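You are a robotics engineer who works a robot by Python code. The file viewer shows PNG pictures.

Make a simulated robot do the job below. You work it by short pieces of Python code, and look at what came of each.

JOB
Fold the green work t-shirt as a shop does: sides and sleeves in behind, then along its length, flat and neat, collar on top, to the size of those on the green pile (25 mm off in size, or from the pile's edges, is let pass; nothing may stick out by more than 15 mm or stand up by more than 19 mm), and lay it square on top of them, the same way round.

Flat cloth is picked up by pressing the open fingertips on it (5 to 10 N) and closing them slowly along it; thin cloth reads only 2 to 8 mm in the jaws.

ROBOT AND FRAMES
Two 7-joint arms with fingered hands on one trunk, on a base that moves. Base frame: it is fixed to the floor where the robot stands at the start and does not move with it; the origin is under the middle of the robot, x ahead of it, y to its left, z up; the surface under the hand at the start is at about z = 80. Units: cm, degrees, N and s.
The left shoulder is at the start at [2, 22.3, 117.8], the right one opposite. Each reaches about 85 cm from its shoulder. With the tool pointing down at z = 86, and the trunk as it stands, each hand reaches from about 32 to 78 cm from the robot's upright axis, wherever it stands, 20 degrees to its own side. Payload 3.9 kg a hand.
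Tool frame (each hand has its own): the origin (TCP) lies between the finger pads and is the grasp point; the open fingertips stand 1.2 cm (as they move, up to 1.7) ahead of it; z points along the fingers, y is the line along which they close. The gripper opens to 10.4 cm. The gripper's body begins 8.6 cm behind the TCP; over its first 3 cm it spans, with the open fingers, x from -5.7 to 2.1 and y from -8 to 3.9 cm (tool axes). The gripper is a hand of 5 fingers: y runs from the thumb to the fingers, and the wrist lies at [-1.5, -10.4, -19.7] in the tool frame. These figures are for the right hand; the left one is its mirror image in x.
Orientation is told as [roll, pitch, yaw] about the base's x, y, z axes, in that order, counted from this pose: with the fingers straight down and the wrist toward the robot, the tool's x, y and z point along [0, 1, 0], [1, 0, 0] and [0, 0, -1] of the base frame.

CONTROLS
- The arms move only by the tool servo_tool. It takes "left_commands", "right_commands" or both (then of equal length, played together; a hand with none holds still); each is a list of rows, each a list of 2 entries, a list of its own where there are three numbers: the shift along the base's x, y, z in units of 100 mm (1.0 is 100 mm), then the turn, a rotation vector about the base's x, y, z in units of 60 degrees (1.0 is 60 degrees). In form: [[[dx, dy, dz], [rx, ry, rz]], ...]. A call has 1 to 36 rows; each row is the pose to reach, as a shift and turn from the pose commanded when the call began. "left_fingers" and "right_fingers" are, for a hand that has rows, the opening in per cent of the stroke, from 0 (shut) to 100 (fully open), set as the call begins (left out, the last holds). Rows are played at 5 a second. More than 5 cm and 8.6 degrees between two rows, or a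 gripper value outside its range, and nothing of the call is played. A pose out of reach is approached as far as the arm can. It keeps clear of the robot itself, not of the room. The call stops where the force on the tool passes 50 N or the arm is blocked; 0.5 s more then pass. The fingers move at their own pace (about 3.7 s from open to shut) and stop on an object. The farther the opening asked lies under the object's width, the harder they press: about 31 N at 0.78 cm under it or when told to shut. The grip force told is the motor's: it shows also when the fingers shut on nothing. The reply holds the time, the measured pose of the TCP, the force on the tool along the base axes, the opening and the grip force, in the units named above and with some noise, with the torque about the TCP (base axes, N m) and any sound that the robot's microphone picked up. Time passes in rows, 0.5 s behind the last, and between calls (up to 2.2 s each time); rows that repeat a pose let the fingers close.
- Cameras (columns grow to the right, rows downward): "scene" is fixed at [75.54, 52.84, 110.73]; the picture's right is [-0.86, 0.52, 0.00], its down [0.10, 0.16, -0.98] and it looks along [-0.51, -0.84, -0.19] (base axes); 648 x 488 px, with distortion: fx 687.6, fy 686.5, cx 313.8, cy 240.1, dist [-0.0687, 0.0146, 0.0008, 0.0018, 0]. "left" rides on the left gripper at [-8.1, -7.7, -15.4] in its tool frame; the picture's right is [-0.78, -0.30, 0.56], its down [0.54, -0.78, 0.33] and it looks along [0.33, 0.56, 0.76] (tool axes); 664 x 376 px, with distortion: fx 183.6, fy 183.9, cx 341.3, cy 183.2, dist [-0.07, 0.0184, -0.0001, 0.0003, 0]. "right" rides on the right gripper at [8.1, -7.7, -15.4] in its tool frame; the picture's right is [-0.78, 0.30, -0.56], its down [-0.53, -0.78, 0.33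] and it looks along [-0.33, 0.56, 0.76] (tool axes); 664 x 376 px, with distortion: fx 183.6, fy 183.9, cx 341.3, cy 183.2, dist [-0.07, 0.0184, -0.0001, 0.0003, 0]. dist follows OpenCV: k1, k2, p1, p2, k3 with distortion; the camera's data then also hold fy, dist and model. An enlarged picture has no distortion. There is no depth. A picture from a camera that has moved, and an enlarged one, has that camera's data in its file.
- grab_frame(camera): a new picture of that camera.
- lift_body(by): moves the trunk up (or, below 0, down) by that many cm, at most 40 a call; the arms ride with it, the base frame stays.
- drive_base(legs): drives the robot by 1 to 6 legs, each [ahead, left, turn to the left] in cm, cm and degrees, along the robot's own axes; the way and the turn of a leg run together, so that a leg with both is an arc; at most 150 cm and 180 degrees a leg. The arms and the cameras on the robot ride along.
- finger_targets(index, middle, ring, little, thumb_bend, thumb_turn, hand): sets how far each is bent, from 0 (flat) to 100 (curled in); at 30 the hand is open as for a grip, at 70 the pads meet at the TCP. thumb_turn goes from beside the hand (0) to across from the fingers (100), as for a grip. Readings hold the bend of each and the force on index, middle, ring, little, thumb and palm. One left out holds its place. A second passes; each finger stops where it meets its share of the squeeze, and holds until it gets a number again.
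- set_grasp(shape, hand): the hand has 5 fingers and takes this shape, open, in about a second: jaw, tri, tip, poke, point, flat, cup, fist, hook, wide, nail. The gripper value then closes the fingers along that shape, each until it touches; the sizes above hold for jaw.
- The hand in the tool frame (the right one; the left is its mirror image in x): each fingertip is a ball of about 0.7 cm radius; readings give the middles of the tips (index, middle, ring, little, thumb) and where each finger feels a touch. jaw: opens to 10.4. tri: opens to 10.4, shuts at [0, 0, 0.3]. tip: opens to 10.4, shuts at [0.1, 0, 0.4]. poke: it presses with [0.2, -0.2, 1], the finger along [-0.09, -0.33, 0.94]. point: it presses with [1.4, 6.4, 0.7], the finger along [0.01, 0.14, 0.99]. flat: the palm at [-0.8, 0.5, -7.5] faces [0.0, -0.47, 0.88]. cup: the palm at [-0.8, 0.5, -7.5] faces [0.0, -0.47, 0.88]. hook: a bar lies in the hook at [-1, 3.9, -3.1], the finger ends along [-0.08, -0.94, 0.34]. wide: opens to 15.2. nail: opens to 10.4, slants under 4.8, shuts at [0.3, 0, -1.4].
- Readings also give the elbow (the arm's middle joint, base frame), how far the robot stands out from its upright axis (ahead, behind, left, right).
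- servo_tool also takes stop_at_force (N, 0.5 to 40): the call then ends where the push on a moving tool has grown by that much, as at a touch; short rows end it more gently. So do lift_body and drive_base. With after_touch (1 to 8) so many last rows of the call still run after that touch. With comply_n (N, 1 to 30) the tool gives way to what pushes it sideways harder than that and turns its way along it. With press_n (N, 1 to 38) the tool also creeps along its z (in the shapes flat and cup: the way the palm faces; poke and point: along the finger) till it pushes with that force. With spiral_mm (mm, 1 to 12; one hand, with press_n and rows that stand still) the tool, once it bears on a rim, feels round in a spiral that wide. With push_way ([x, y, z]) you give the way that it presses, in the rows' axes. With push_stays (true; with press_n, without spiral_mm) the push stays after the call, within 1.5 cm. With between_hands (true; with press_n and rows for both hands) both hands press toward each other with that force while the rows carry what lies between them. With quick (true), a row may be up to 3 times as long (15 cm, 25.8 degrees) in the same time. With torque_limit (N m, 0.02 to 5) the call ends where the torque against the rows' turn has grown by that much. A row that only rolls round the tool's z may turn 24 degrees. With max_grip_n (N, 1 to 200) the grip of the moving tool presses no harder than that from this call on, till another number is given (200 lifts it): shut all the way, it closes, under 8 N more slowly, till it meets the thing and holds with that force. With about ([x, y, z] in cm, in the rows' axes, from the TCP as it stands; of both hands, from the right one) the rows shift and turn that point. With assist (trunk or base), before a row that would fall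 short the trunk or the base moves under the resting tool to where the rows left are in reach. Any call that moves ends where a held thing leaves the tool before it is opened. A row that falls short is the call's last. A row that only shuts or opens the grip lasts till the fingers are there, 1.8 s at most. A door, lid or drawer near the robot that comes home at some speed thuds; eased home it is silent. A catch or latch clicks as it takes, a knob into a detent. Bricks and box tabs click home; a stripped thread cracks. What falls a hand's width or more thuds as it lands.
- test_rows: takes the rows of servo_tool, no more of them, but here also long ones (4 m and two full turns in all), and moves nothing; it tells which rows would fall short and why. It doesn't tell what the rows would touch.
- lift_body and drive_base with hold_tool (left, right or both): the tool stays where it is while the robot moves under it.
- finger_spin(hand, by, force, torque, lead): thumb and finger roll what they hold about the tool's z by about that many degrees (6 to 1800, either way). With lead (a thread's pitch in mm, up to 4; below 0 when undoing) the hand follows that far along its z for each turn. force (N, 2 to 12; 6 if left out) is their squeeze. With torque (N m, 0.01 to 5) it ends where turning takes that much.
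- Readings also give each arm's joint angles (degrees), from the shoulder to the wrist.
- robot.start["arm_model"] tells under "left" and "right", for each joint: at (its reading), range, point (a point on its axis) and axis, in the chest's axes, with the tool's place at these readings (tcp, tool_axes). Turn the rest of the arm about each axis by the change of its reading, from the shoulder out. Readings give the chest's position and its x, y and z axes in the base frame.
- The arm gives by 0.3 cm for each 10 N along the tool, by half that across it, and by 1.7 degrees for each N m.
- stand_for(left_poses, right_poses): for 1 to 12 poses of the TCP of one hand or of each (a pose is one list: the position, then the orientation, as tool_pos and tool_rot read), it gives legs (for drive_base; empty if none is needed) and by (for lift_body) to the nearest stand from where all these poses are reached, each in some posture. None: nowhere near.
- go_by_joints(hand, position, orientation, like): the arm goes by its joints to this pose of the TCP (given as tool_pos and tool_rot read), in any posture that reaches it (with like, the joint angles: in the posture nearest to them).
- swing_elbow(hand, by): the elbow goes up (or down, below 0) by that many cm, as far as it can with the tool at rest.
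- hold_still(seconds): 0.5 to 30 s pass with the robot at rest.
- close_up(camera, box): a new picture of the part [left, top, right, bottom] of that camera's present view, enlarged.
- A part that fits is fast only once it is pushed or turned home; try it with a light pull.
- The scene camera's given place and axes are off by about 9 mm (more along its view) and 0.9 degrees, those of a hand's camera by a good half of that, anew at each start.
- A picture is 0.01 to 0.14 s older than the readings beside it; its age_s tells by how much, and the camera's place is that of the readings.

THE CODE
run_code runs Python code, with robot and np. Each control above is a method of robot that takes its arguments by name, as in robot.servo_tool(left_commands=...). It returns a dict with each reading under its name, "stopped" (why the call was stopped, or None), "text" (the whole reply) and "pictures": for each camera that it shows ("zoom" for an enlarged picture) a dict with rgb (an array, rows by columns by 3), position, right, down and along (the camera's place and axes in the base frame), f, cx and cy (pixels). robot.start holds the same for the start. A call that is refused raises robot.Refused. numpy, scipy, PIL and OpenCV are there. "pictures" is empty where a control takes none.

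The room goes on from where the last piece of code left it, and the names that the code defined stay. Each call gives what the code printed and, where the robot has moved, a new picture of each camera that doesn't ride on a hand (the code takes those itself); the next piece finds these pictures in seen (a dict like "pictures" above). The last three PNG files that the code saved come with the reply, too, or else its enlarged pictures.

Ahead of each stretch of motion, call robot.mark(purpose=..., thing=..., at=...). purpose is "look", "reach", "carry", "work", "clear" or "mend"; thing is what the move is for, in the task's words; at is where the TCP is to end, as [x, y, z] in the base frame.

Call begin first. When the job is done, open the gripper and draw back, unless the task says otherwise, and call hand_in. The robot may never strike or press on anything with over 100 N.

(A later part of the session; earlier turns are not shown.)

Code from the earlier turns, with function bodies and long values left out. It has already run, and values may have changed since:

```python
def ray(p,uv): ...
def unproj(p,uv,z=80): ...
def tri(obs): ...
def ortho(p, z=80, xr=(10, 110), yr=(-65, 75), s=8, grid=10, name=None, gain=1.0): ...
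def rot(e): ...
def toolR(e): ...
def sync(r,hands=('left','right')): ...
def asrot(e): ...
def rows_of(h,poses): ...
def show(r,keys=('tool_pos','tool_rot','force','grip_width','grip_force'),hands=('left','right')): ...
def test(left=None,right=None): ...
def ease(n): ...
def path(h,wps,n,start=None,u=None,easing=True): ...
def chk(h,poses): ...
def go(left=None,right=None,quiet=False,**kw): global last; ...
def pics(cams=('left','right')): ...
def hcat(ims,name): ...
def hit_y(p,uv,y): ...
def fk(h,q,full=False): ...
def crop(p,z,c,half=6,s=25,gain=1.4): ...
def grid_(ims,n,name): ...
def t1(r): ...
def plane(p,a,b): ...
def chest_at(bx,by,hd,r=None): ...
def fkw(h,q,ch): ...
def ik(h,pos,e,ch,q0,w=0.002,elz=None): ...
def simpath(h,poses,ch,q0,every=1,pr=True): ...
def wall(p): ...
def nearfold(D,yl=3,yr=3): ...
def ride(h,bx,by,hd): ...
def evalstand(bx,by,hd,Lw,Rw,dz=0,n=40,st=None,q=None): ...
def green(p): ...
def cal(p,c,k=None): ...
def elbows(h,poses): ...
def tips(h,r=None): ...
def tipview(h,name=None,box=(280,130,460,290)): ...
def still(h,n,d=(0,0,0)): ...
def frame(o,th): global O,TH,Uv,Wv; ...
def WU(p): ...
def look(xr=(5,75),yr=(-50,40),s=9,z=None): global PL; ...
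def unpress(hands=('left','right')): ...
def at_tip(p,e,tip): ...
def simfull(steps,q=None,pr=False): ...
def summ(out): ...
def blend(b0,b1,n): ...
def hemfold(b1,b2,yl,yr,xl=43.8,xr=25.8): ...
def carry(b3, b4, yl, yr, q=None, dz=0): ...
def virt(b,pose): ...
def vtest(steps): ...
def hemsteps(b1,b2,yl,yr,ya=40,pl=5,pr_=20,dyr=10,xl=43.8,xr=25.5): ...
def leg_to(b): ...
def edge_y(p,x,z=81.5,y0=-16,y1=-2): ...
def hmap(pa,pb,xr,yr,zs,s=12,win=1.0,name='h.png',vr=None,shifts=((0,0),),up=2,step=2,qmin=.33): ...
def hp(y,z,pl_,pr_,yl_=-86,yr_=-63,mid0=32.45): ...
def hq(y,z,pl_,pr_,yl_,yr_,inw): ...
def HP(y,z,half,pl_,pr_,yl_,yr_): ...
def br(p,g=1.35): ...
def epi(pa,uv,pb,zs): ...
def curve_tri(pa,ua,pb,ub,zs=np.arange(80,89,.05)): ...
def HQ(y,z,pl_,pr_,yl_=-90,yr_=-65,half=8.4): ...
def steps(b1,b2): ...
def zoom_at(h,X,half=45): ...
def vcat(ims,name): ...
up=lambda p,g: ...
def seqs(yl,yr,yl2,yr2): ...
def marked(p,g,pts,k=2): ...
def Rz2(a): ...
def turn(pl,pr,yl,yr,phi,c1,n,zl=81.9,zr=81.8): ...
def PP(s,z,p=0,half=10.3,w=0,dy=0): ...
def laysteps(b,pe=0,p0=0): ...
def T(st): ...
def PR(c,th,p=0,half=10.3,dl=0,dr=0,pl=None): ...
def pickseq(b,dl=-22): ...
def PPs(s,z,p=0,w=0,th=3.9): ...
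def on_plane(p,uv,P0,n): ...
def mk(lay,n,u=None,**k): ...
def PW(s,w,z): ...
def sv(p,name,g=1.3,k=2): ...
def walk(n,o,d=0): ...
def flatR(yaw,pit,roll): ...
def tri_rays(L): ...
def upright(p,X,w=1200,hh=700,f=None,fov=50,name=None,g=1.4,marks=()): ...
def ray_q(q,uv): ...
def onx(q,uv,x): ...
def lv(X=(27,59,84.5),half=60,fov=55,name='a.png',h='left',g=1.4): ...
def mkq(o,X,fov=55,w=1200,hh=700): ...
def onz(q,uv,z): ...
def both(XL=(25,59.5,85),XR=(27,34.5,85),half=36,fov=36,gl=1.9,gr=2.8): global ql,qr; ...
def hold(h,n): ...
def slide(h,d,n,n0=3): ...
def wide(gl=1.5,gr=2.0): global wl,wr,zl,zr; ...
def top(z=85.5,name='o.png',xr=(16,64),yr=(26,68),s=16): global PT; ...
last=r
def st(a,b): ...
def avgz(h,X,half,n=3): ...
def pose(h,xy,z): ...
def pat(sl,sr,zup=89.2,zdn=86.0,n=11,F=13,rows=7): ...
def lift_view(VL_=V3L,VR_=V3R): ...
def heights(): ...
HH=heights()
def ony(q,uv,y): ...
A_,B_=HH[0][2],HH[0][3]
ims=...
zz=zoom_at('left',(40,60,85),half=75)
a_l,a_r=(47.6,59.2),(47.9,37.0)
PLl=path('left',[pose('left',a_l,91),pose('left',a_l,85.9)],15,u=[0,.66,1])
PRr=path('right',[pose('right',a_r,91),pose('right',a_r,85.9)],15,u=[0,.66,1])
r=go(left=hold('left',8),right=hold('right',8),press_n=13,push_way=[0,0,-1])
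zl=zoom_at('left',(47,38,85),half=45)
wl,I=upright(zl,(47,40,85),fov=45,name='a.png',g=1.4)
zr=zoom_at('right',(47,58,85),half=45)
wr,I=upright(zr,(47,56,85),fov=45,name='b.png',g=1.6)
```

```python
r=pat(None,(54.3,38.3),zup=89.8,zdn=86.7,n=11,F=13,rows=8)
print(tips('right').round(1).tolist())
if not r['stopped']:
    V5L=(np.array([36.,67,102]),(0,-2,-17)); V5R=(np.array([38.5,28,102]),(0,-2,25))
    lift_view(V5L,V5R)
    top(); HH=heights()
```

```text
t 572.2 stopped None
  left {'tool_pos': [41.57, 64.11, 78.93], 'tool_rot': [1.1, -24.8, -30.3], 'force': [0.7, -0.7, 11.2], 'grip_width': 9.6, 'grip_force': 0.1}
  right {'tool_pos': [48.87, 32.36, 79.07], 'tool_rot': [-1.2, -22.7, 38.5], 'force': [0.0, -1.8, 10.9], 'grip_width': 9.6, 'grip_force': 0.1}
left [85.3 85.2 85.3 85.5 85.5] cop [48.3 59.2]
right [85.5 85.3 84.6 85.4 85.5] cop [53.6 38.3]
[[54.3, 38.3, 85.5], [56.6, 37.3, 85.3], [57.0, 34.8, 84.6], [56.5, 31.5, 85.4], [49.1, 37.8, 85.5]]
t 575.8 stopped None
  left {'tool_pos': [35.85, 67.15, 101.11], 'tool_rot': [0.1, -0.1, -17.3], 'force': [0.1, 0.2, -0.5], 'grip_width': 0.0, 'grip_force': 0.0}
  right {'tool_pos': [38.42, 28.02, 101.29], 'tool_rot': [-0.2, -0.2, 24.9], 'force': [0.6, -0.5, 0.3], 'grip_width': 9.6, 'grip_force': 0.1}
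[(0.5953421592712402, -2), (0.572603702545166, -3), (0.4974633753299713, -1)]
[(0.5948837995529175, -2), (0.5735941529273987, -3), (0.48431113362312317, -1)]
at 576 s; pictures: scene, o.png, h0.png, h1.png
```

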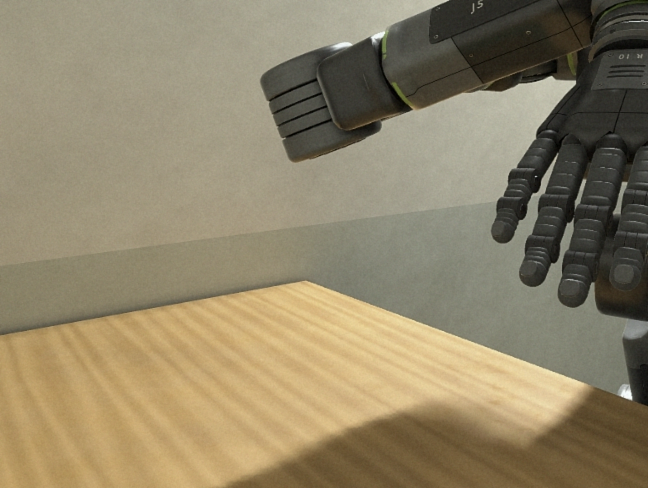

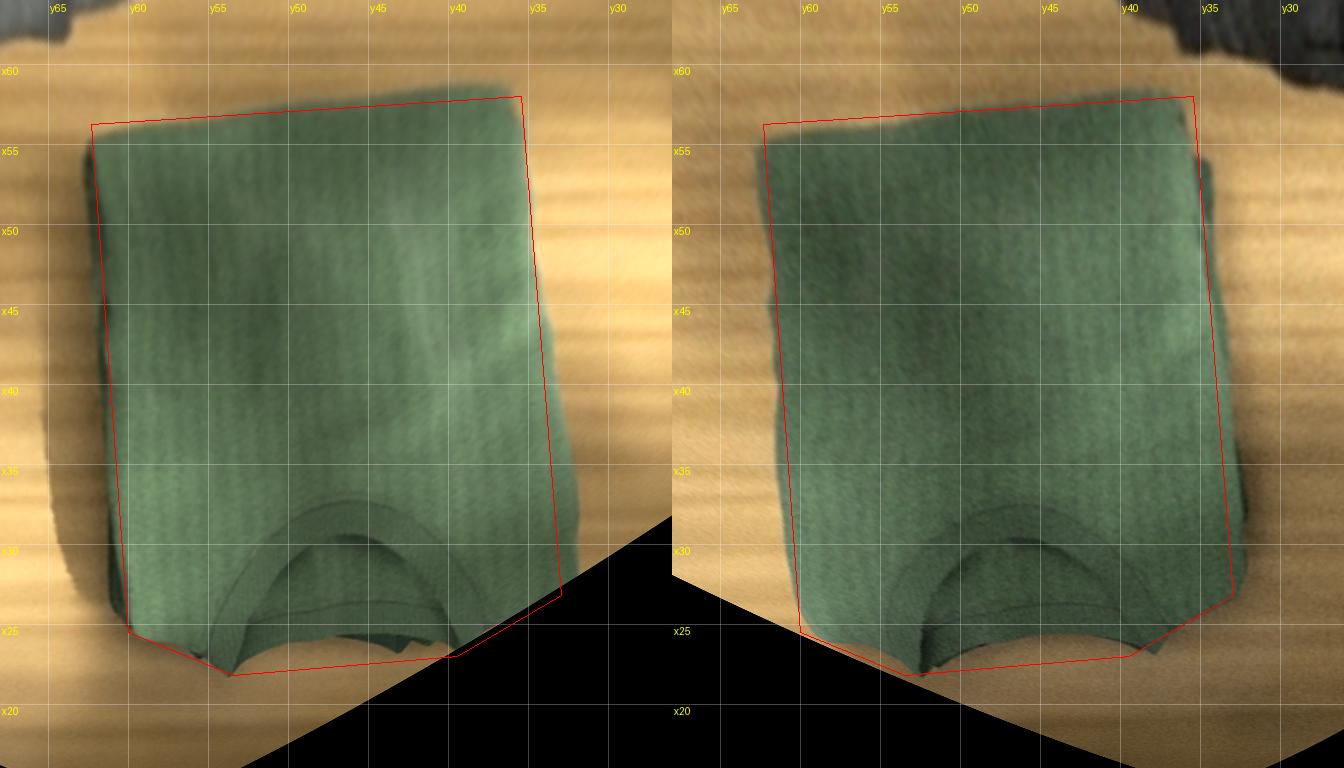

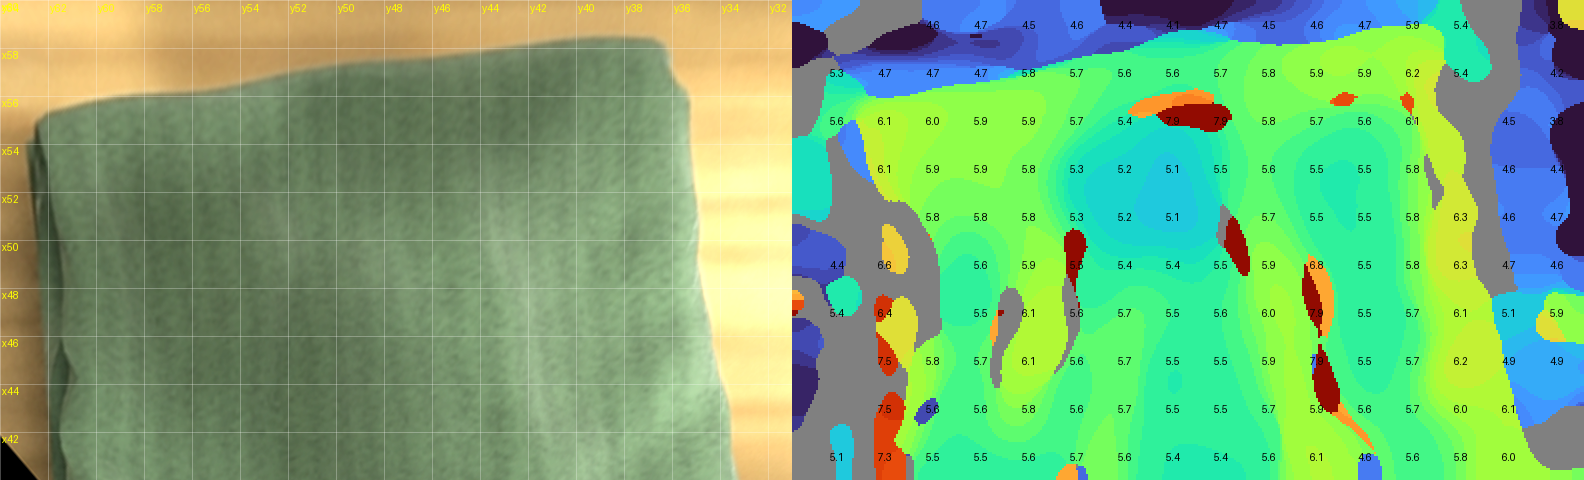

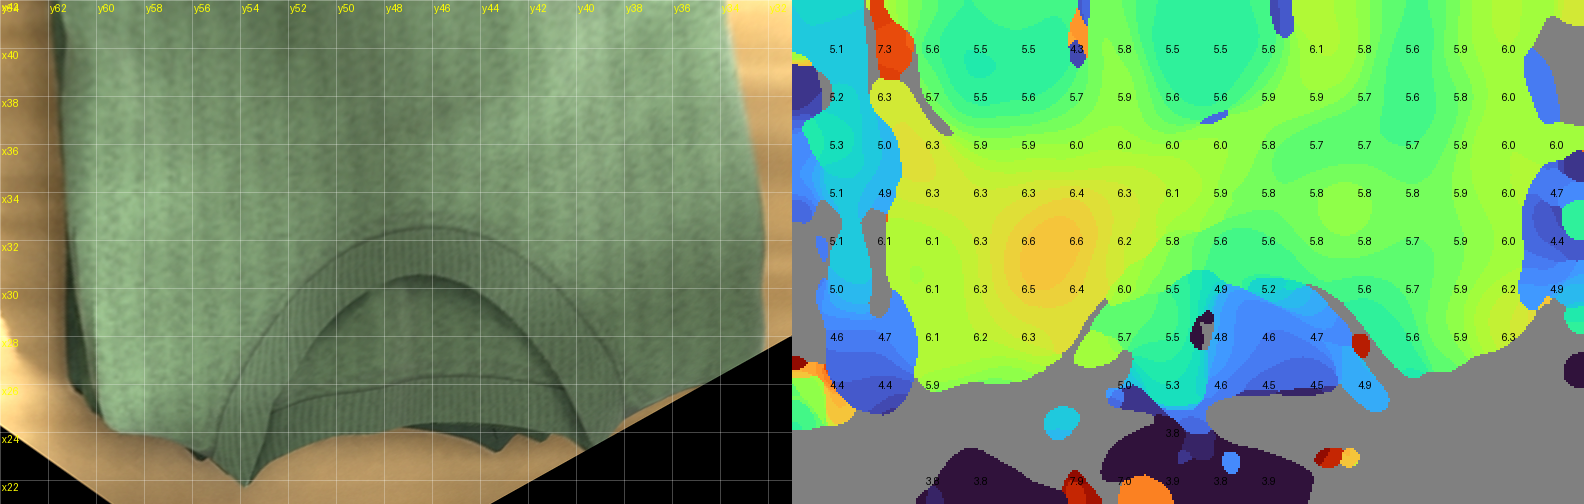

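```python
sync(last)
EL=(np.array([29.,66,108]),(0,0,-12)); ER=(np.array([34.,23,108]),(0,0,25))
PLl=path('left',[EL],8);PRr=path('right',[ER],8)
print(test(left=PLl,right=PRr)['text'][:30]); elbows('left',PLl); elbows('right',PRr)
robot.mark(purpose='clear',thing='green work t-shirt',at=EL[0].tolist())
r=robot.set_grasp(shape='jaw',hand='left'); r=robot.set_grasp(shape='jaw',hand='right'); last=r
r=go(left=PLl,right=PRr,left_fingers=100,right_fingers=100)
top()
sv(zoom_at('left',(39,47,85),half=100),'a.png',1.3); sv(zoom_at('right',(39,47,85),half=100),'b.png',1.4)
print(r['text'][:900])
```

```text
every row is in reach
left fin
left err 0.00 min wall 120.5 min elbow z 110.2 end elbow [ -6.8  64.6 112.8] q [ 57.  64. -27.  92.  86. -85. -16.]
right err 0.00 min wall 48.8 min elbow z 112.2 end elbow [ 41.2  -5.9 116.5] q [  84.   20.  -66.  127.   57. -115.   87.]
t 580.0 stopped None
  left {'tool_pos': [29.06, 66.04, 108.02], 'tool_rot': [0.1, -0.2, -11.9], 'force': [0.0, 0.1, -0.3], 'grip_width': 9.99, 'grip_force': 0.1}
  right {'tool_pos': [34.01, 22.95, 107.93], 'tool_rot': [-0.2, -0.1, 25.0], 'force': [0.9, -0.7, 0.3], 'grip_width': 10.17, 'grip_force': 0.2}
clock: 580.0
left_tool_pos: [29.06, 66.04, 108.02]
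left_tool_rot: [0.1, -0.2, -11.9]
left_force: [0.0, 0.1, -0.3]
left_ft_torque: [-0.02, -0.04, -0.02]
left_grip_width: 9.99
left_grip_force: 0.1
left_shape: jaw
left_bend: [30.0, 30.0, 30.0, 30.0, 14.0, 97.0]
left_finger forces: [0.1, 0.0, 0.0, 0.0, 0.1, 0.0]
left_fingertips: [[-0.61, 5.94, 0.34], [1.17, 5.96, 0.37], [2.84, 5.94, 0.02], [4.31, 5.7, -1.85], [-0.01, -5.91, 0.25]]
left_joint angles: [56.5, 64.7, -26.8, 92.1, 86.0, -85.0, -16.3]
left_elbow: [-6.8, 64.3, 112.9]
right_tool_pos: [34.01, 22.95, 107.93]
right_tool_rot: [-0.2, -0.1, 25.0]
right_force: [0.9, -0.7, 0.3]
right_ft_torque: [0.09, 0.14, 0.07]
right_grip_width: 10.17
right_grip_force: 0.2
right_shape: jaw
right_bend: [31.0, 30.0, 30.0, 33.0, 31.0, 97.0]
right_finger forces: [0.0, 0.0, 0.0, 0.1, 0.1, 0.0]
right_fingertips: [[0.54, 5.69, 0.35], [-1.08, 5.92, 0.39], [-2.75,
at 580 s; pictures: scene, o.png, a.png, b.png
```

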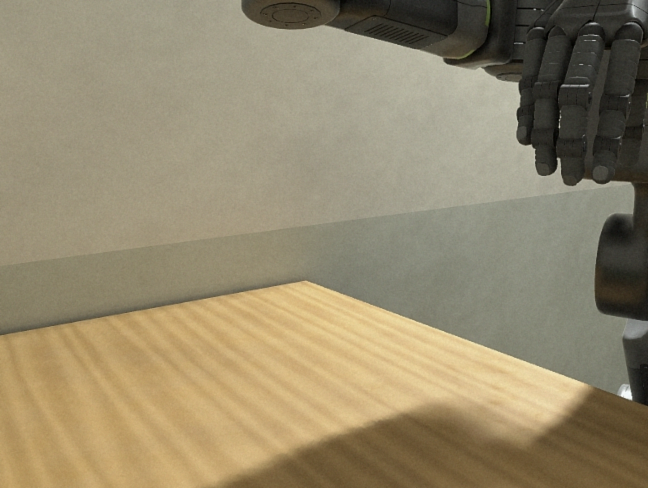

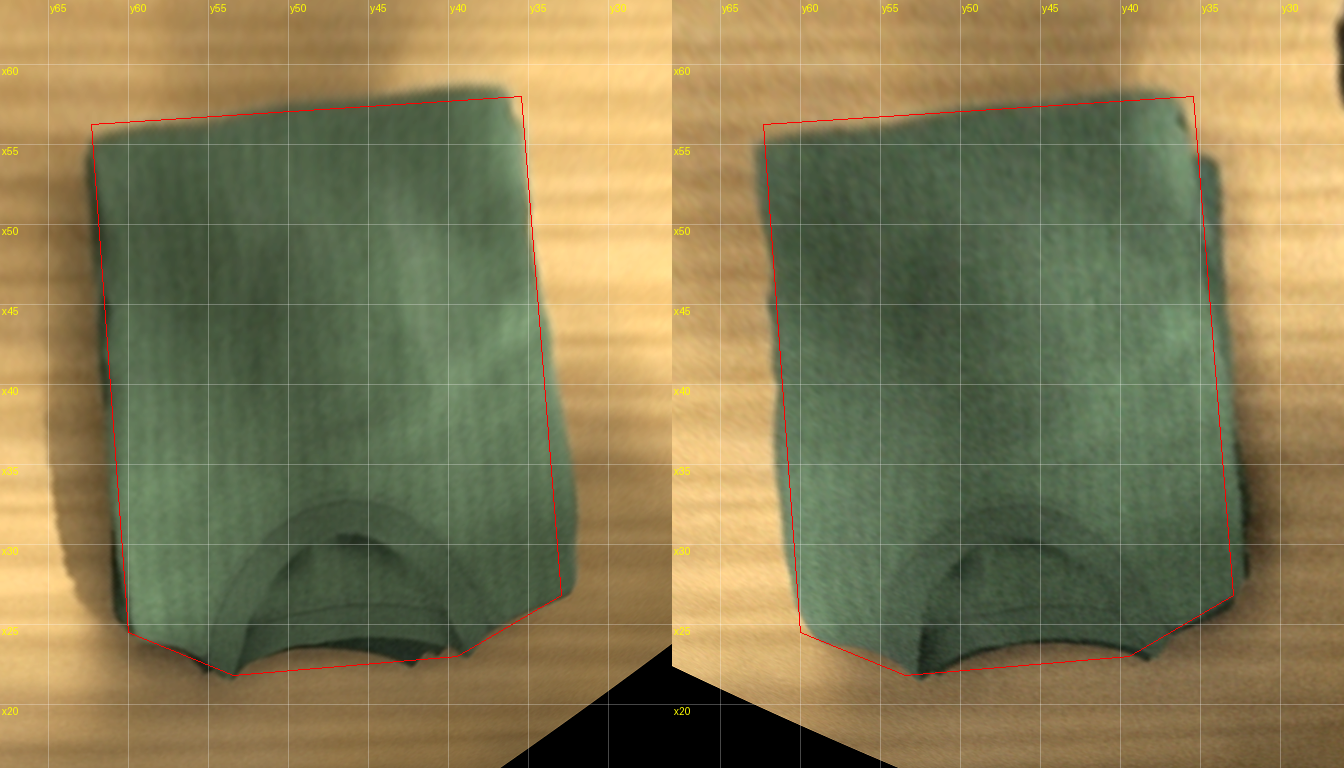

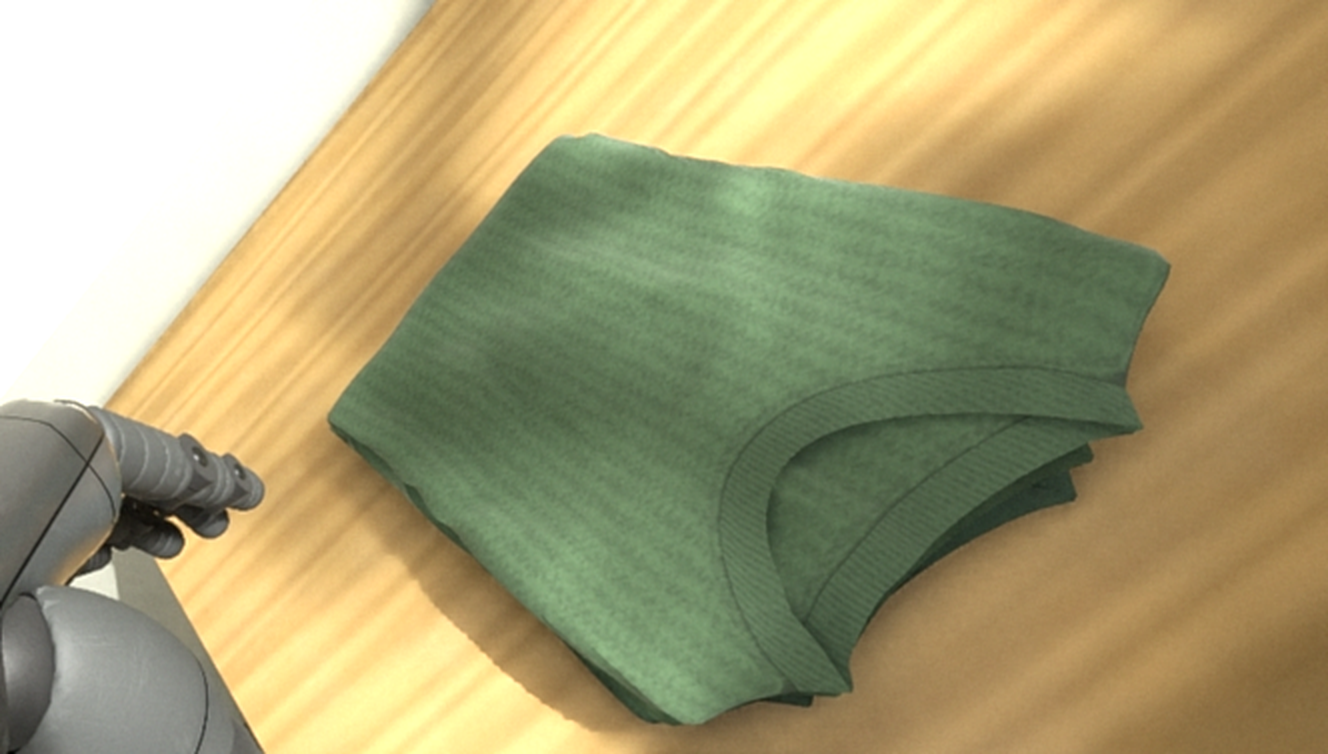

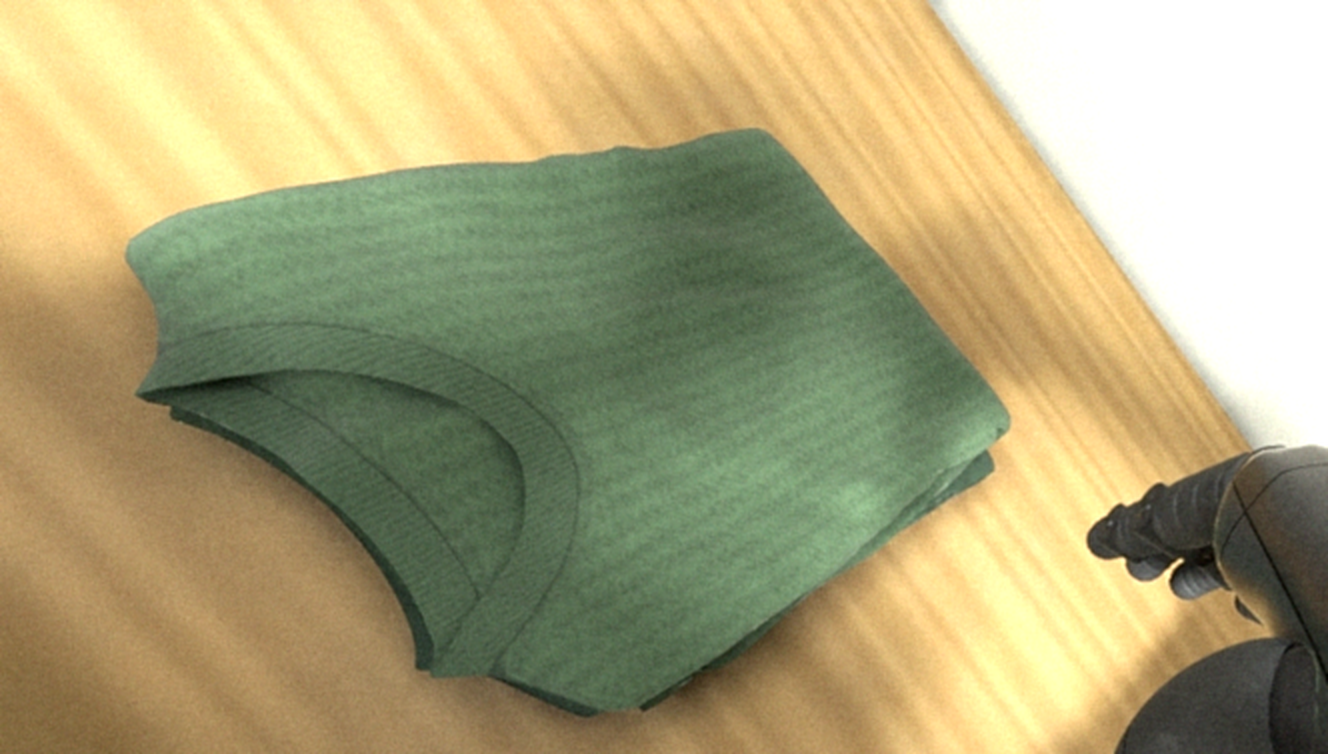

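Request:
hand_in()

```text
Handed in.
```

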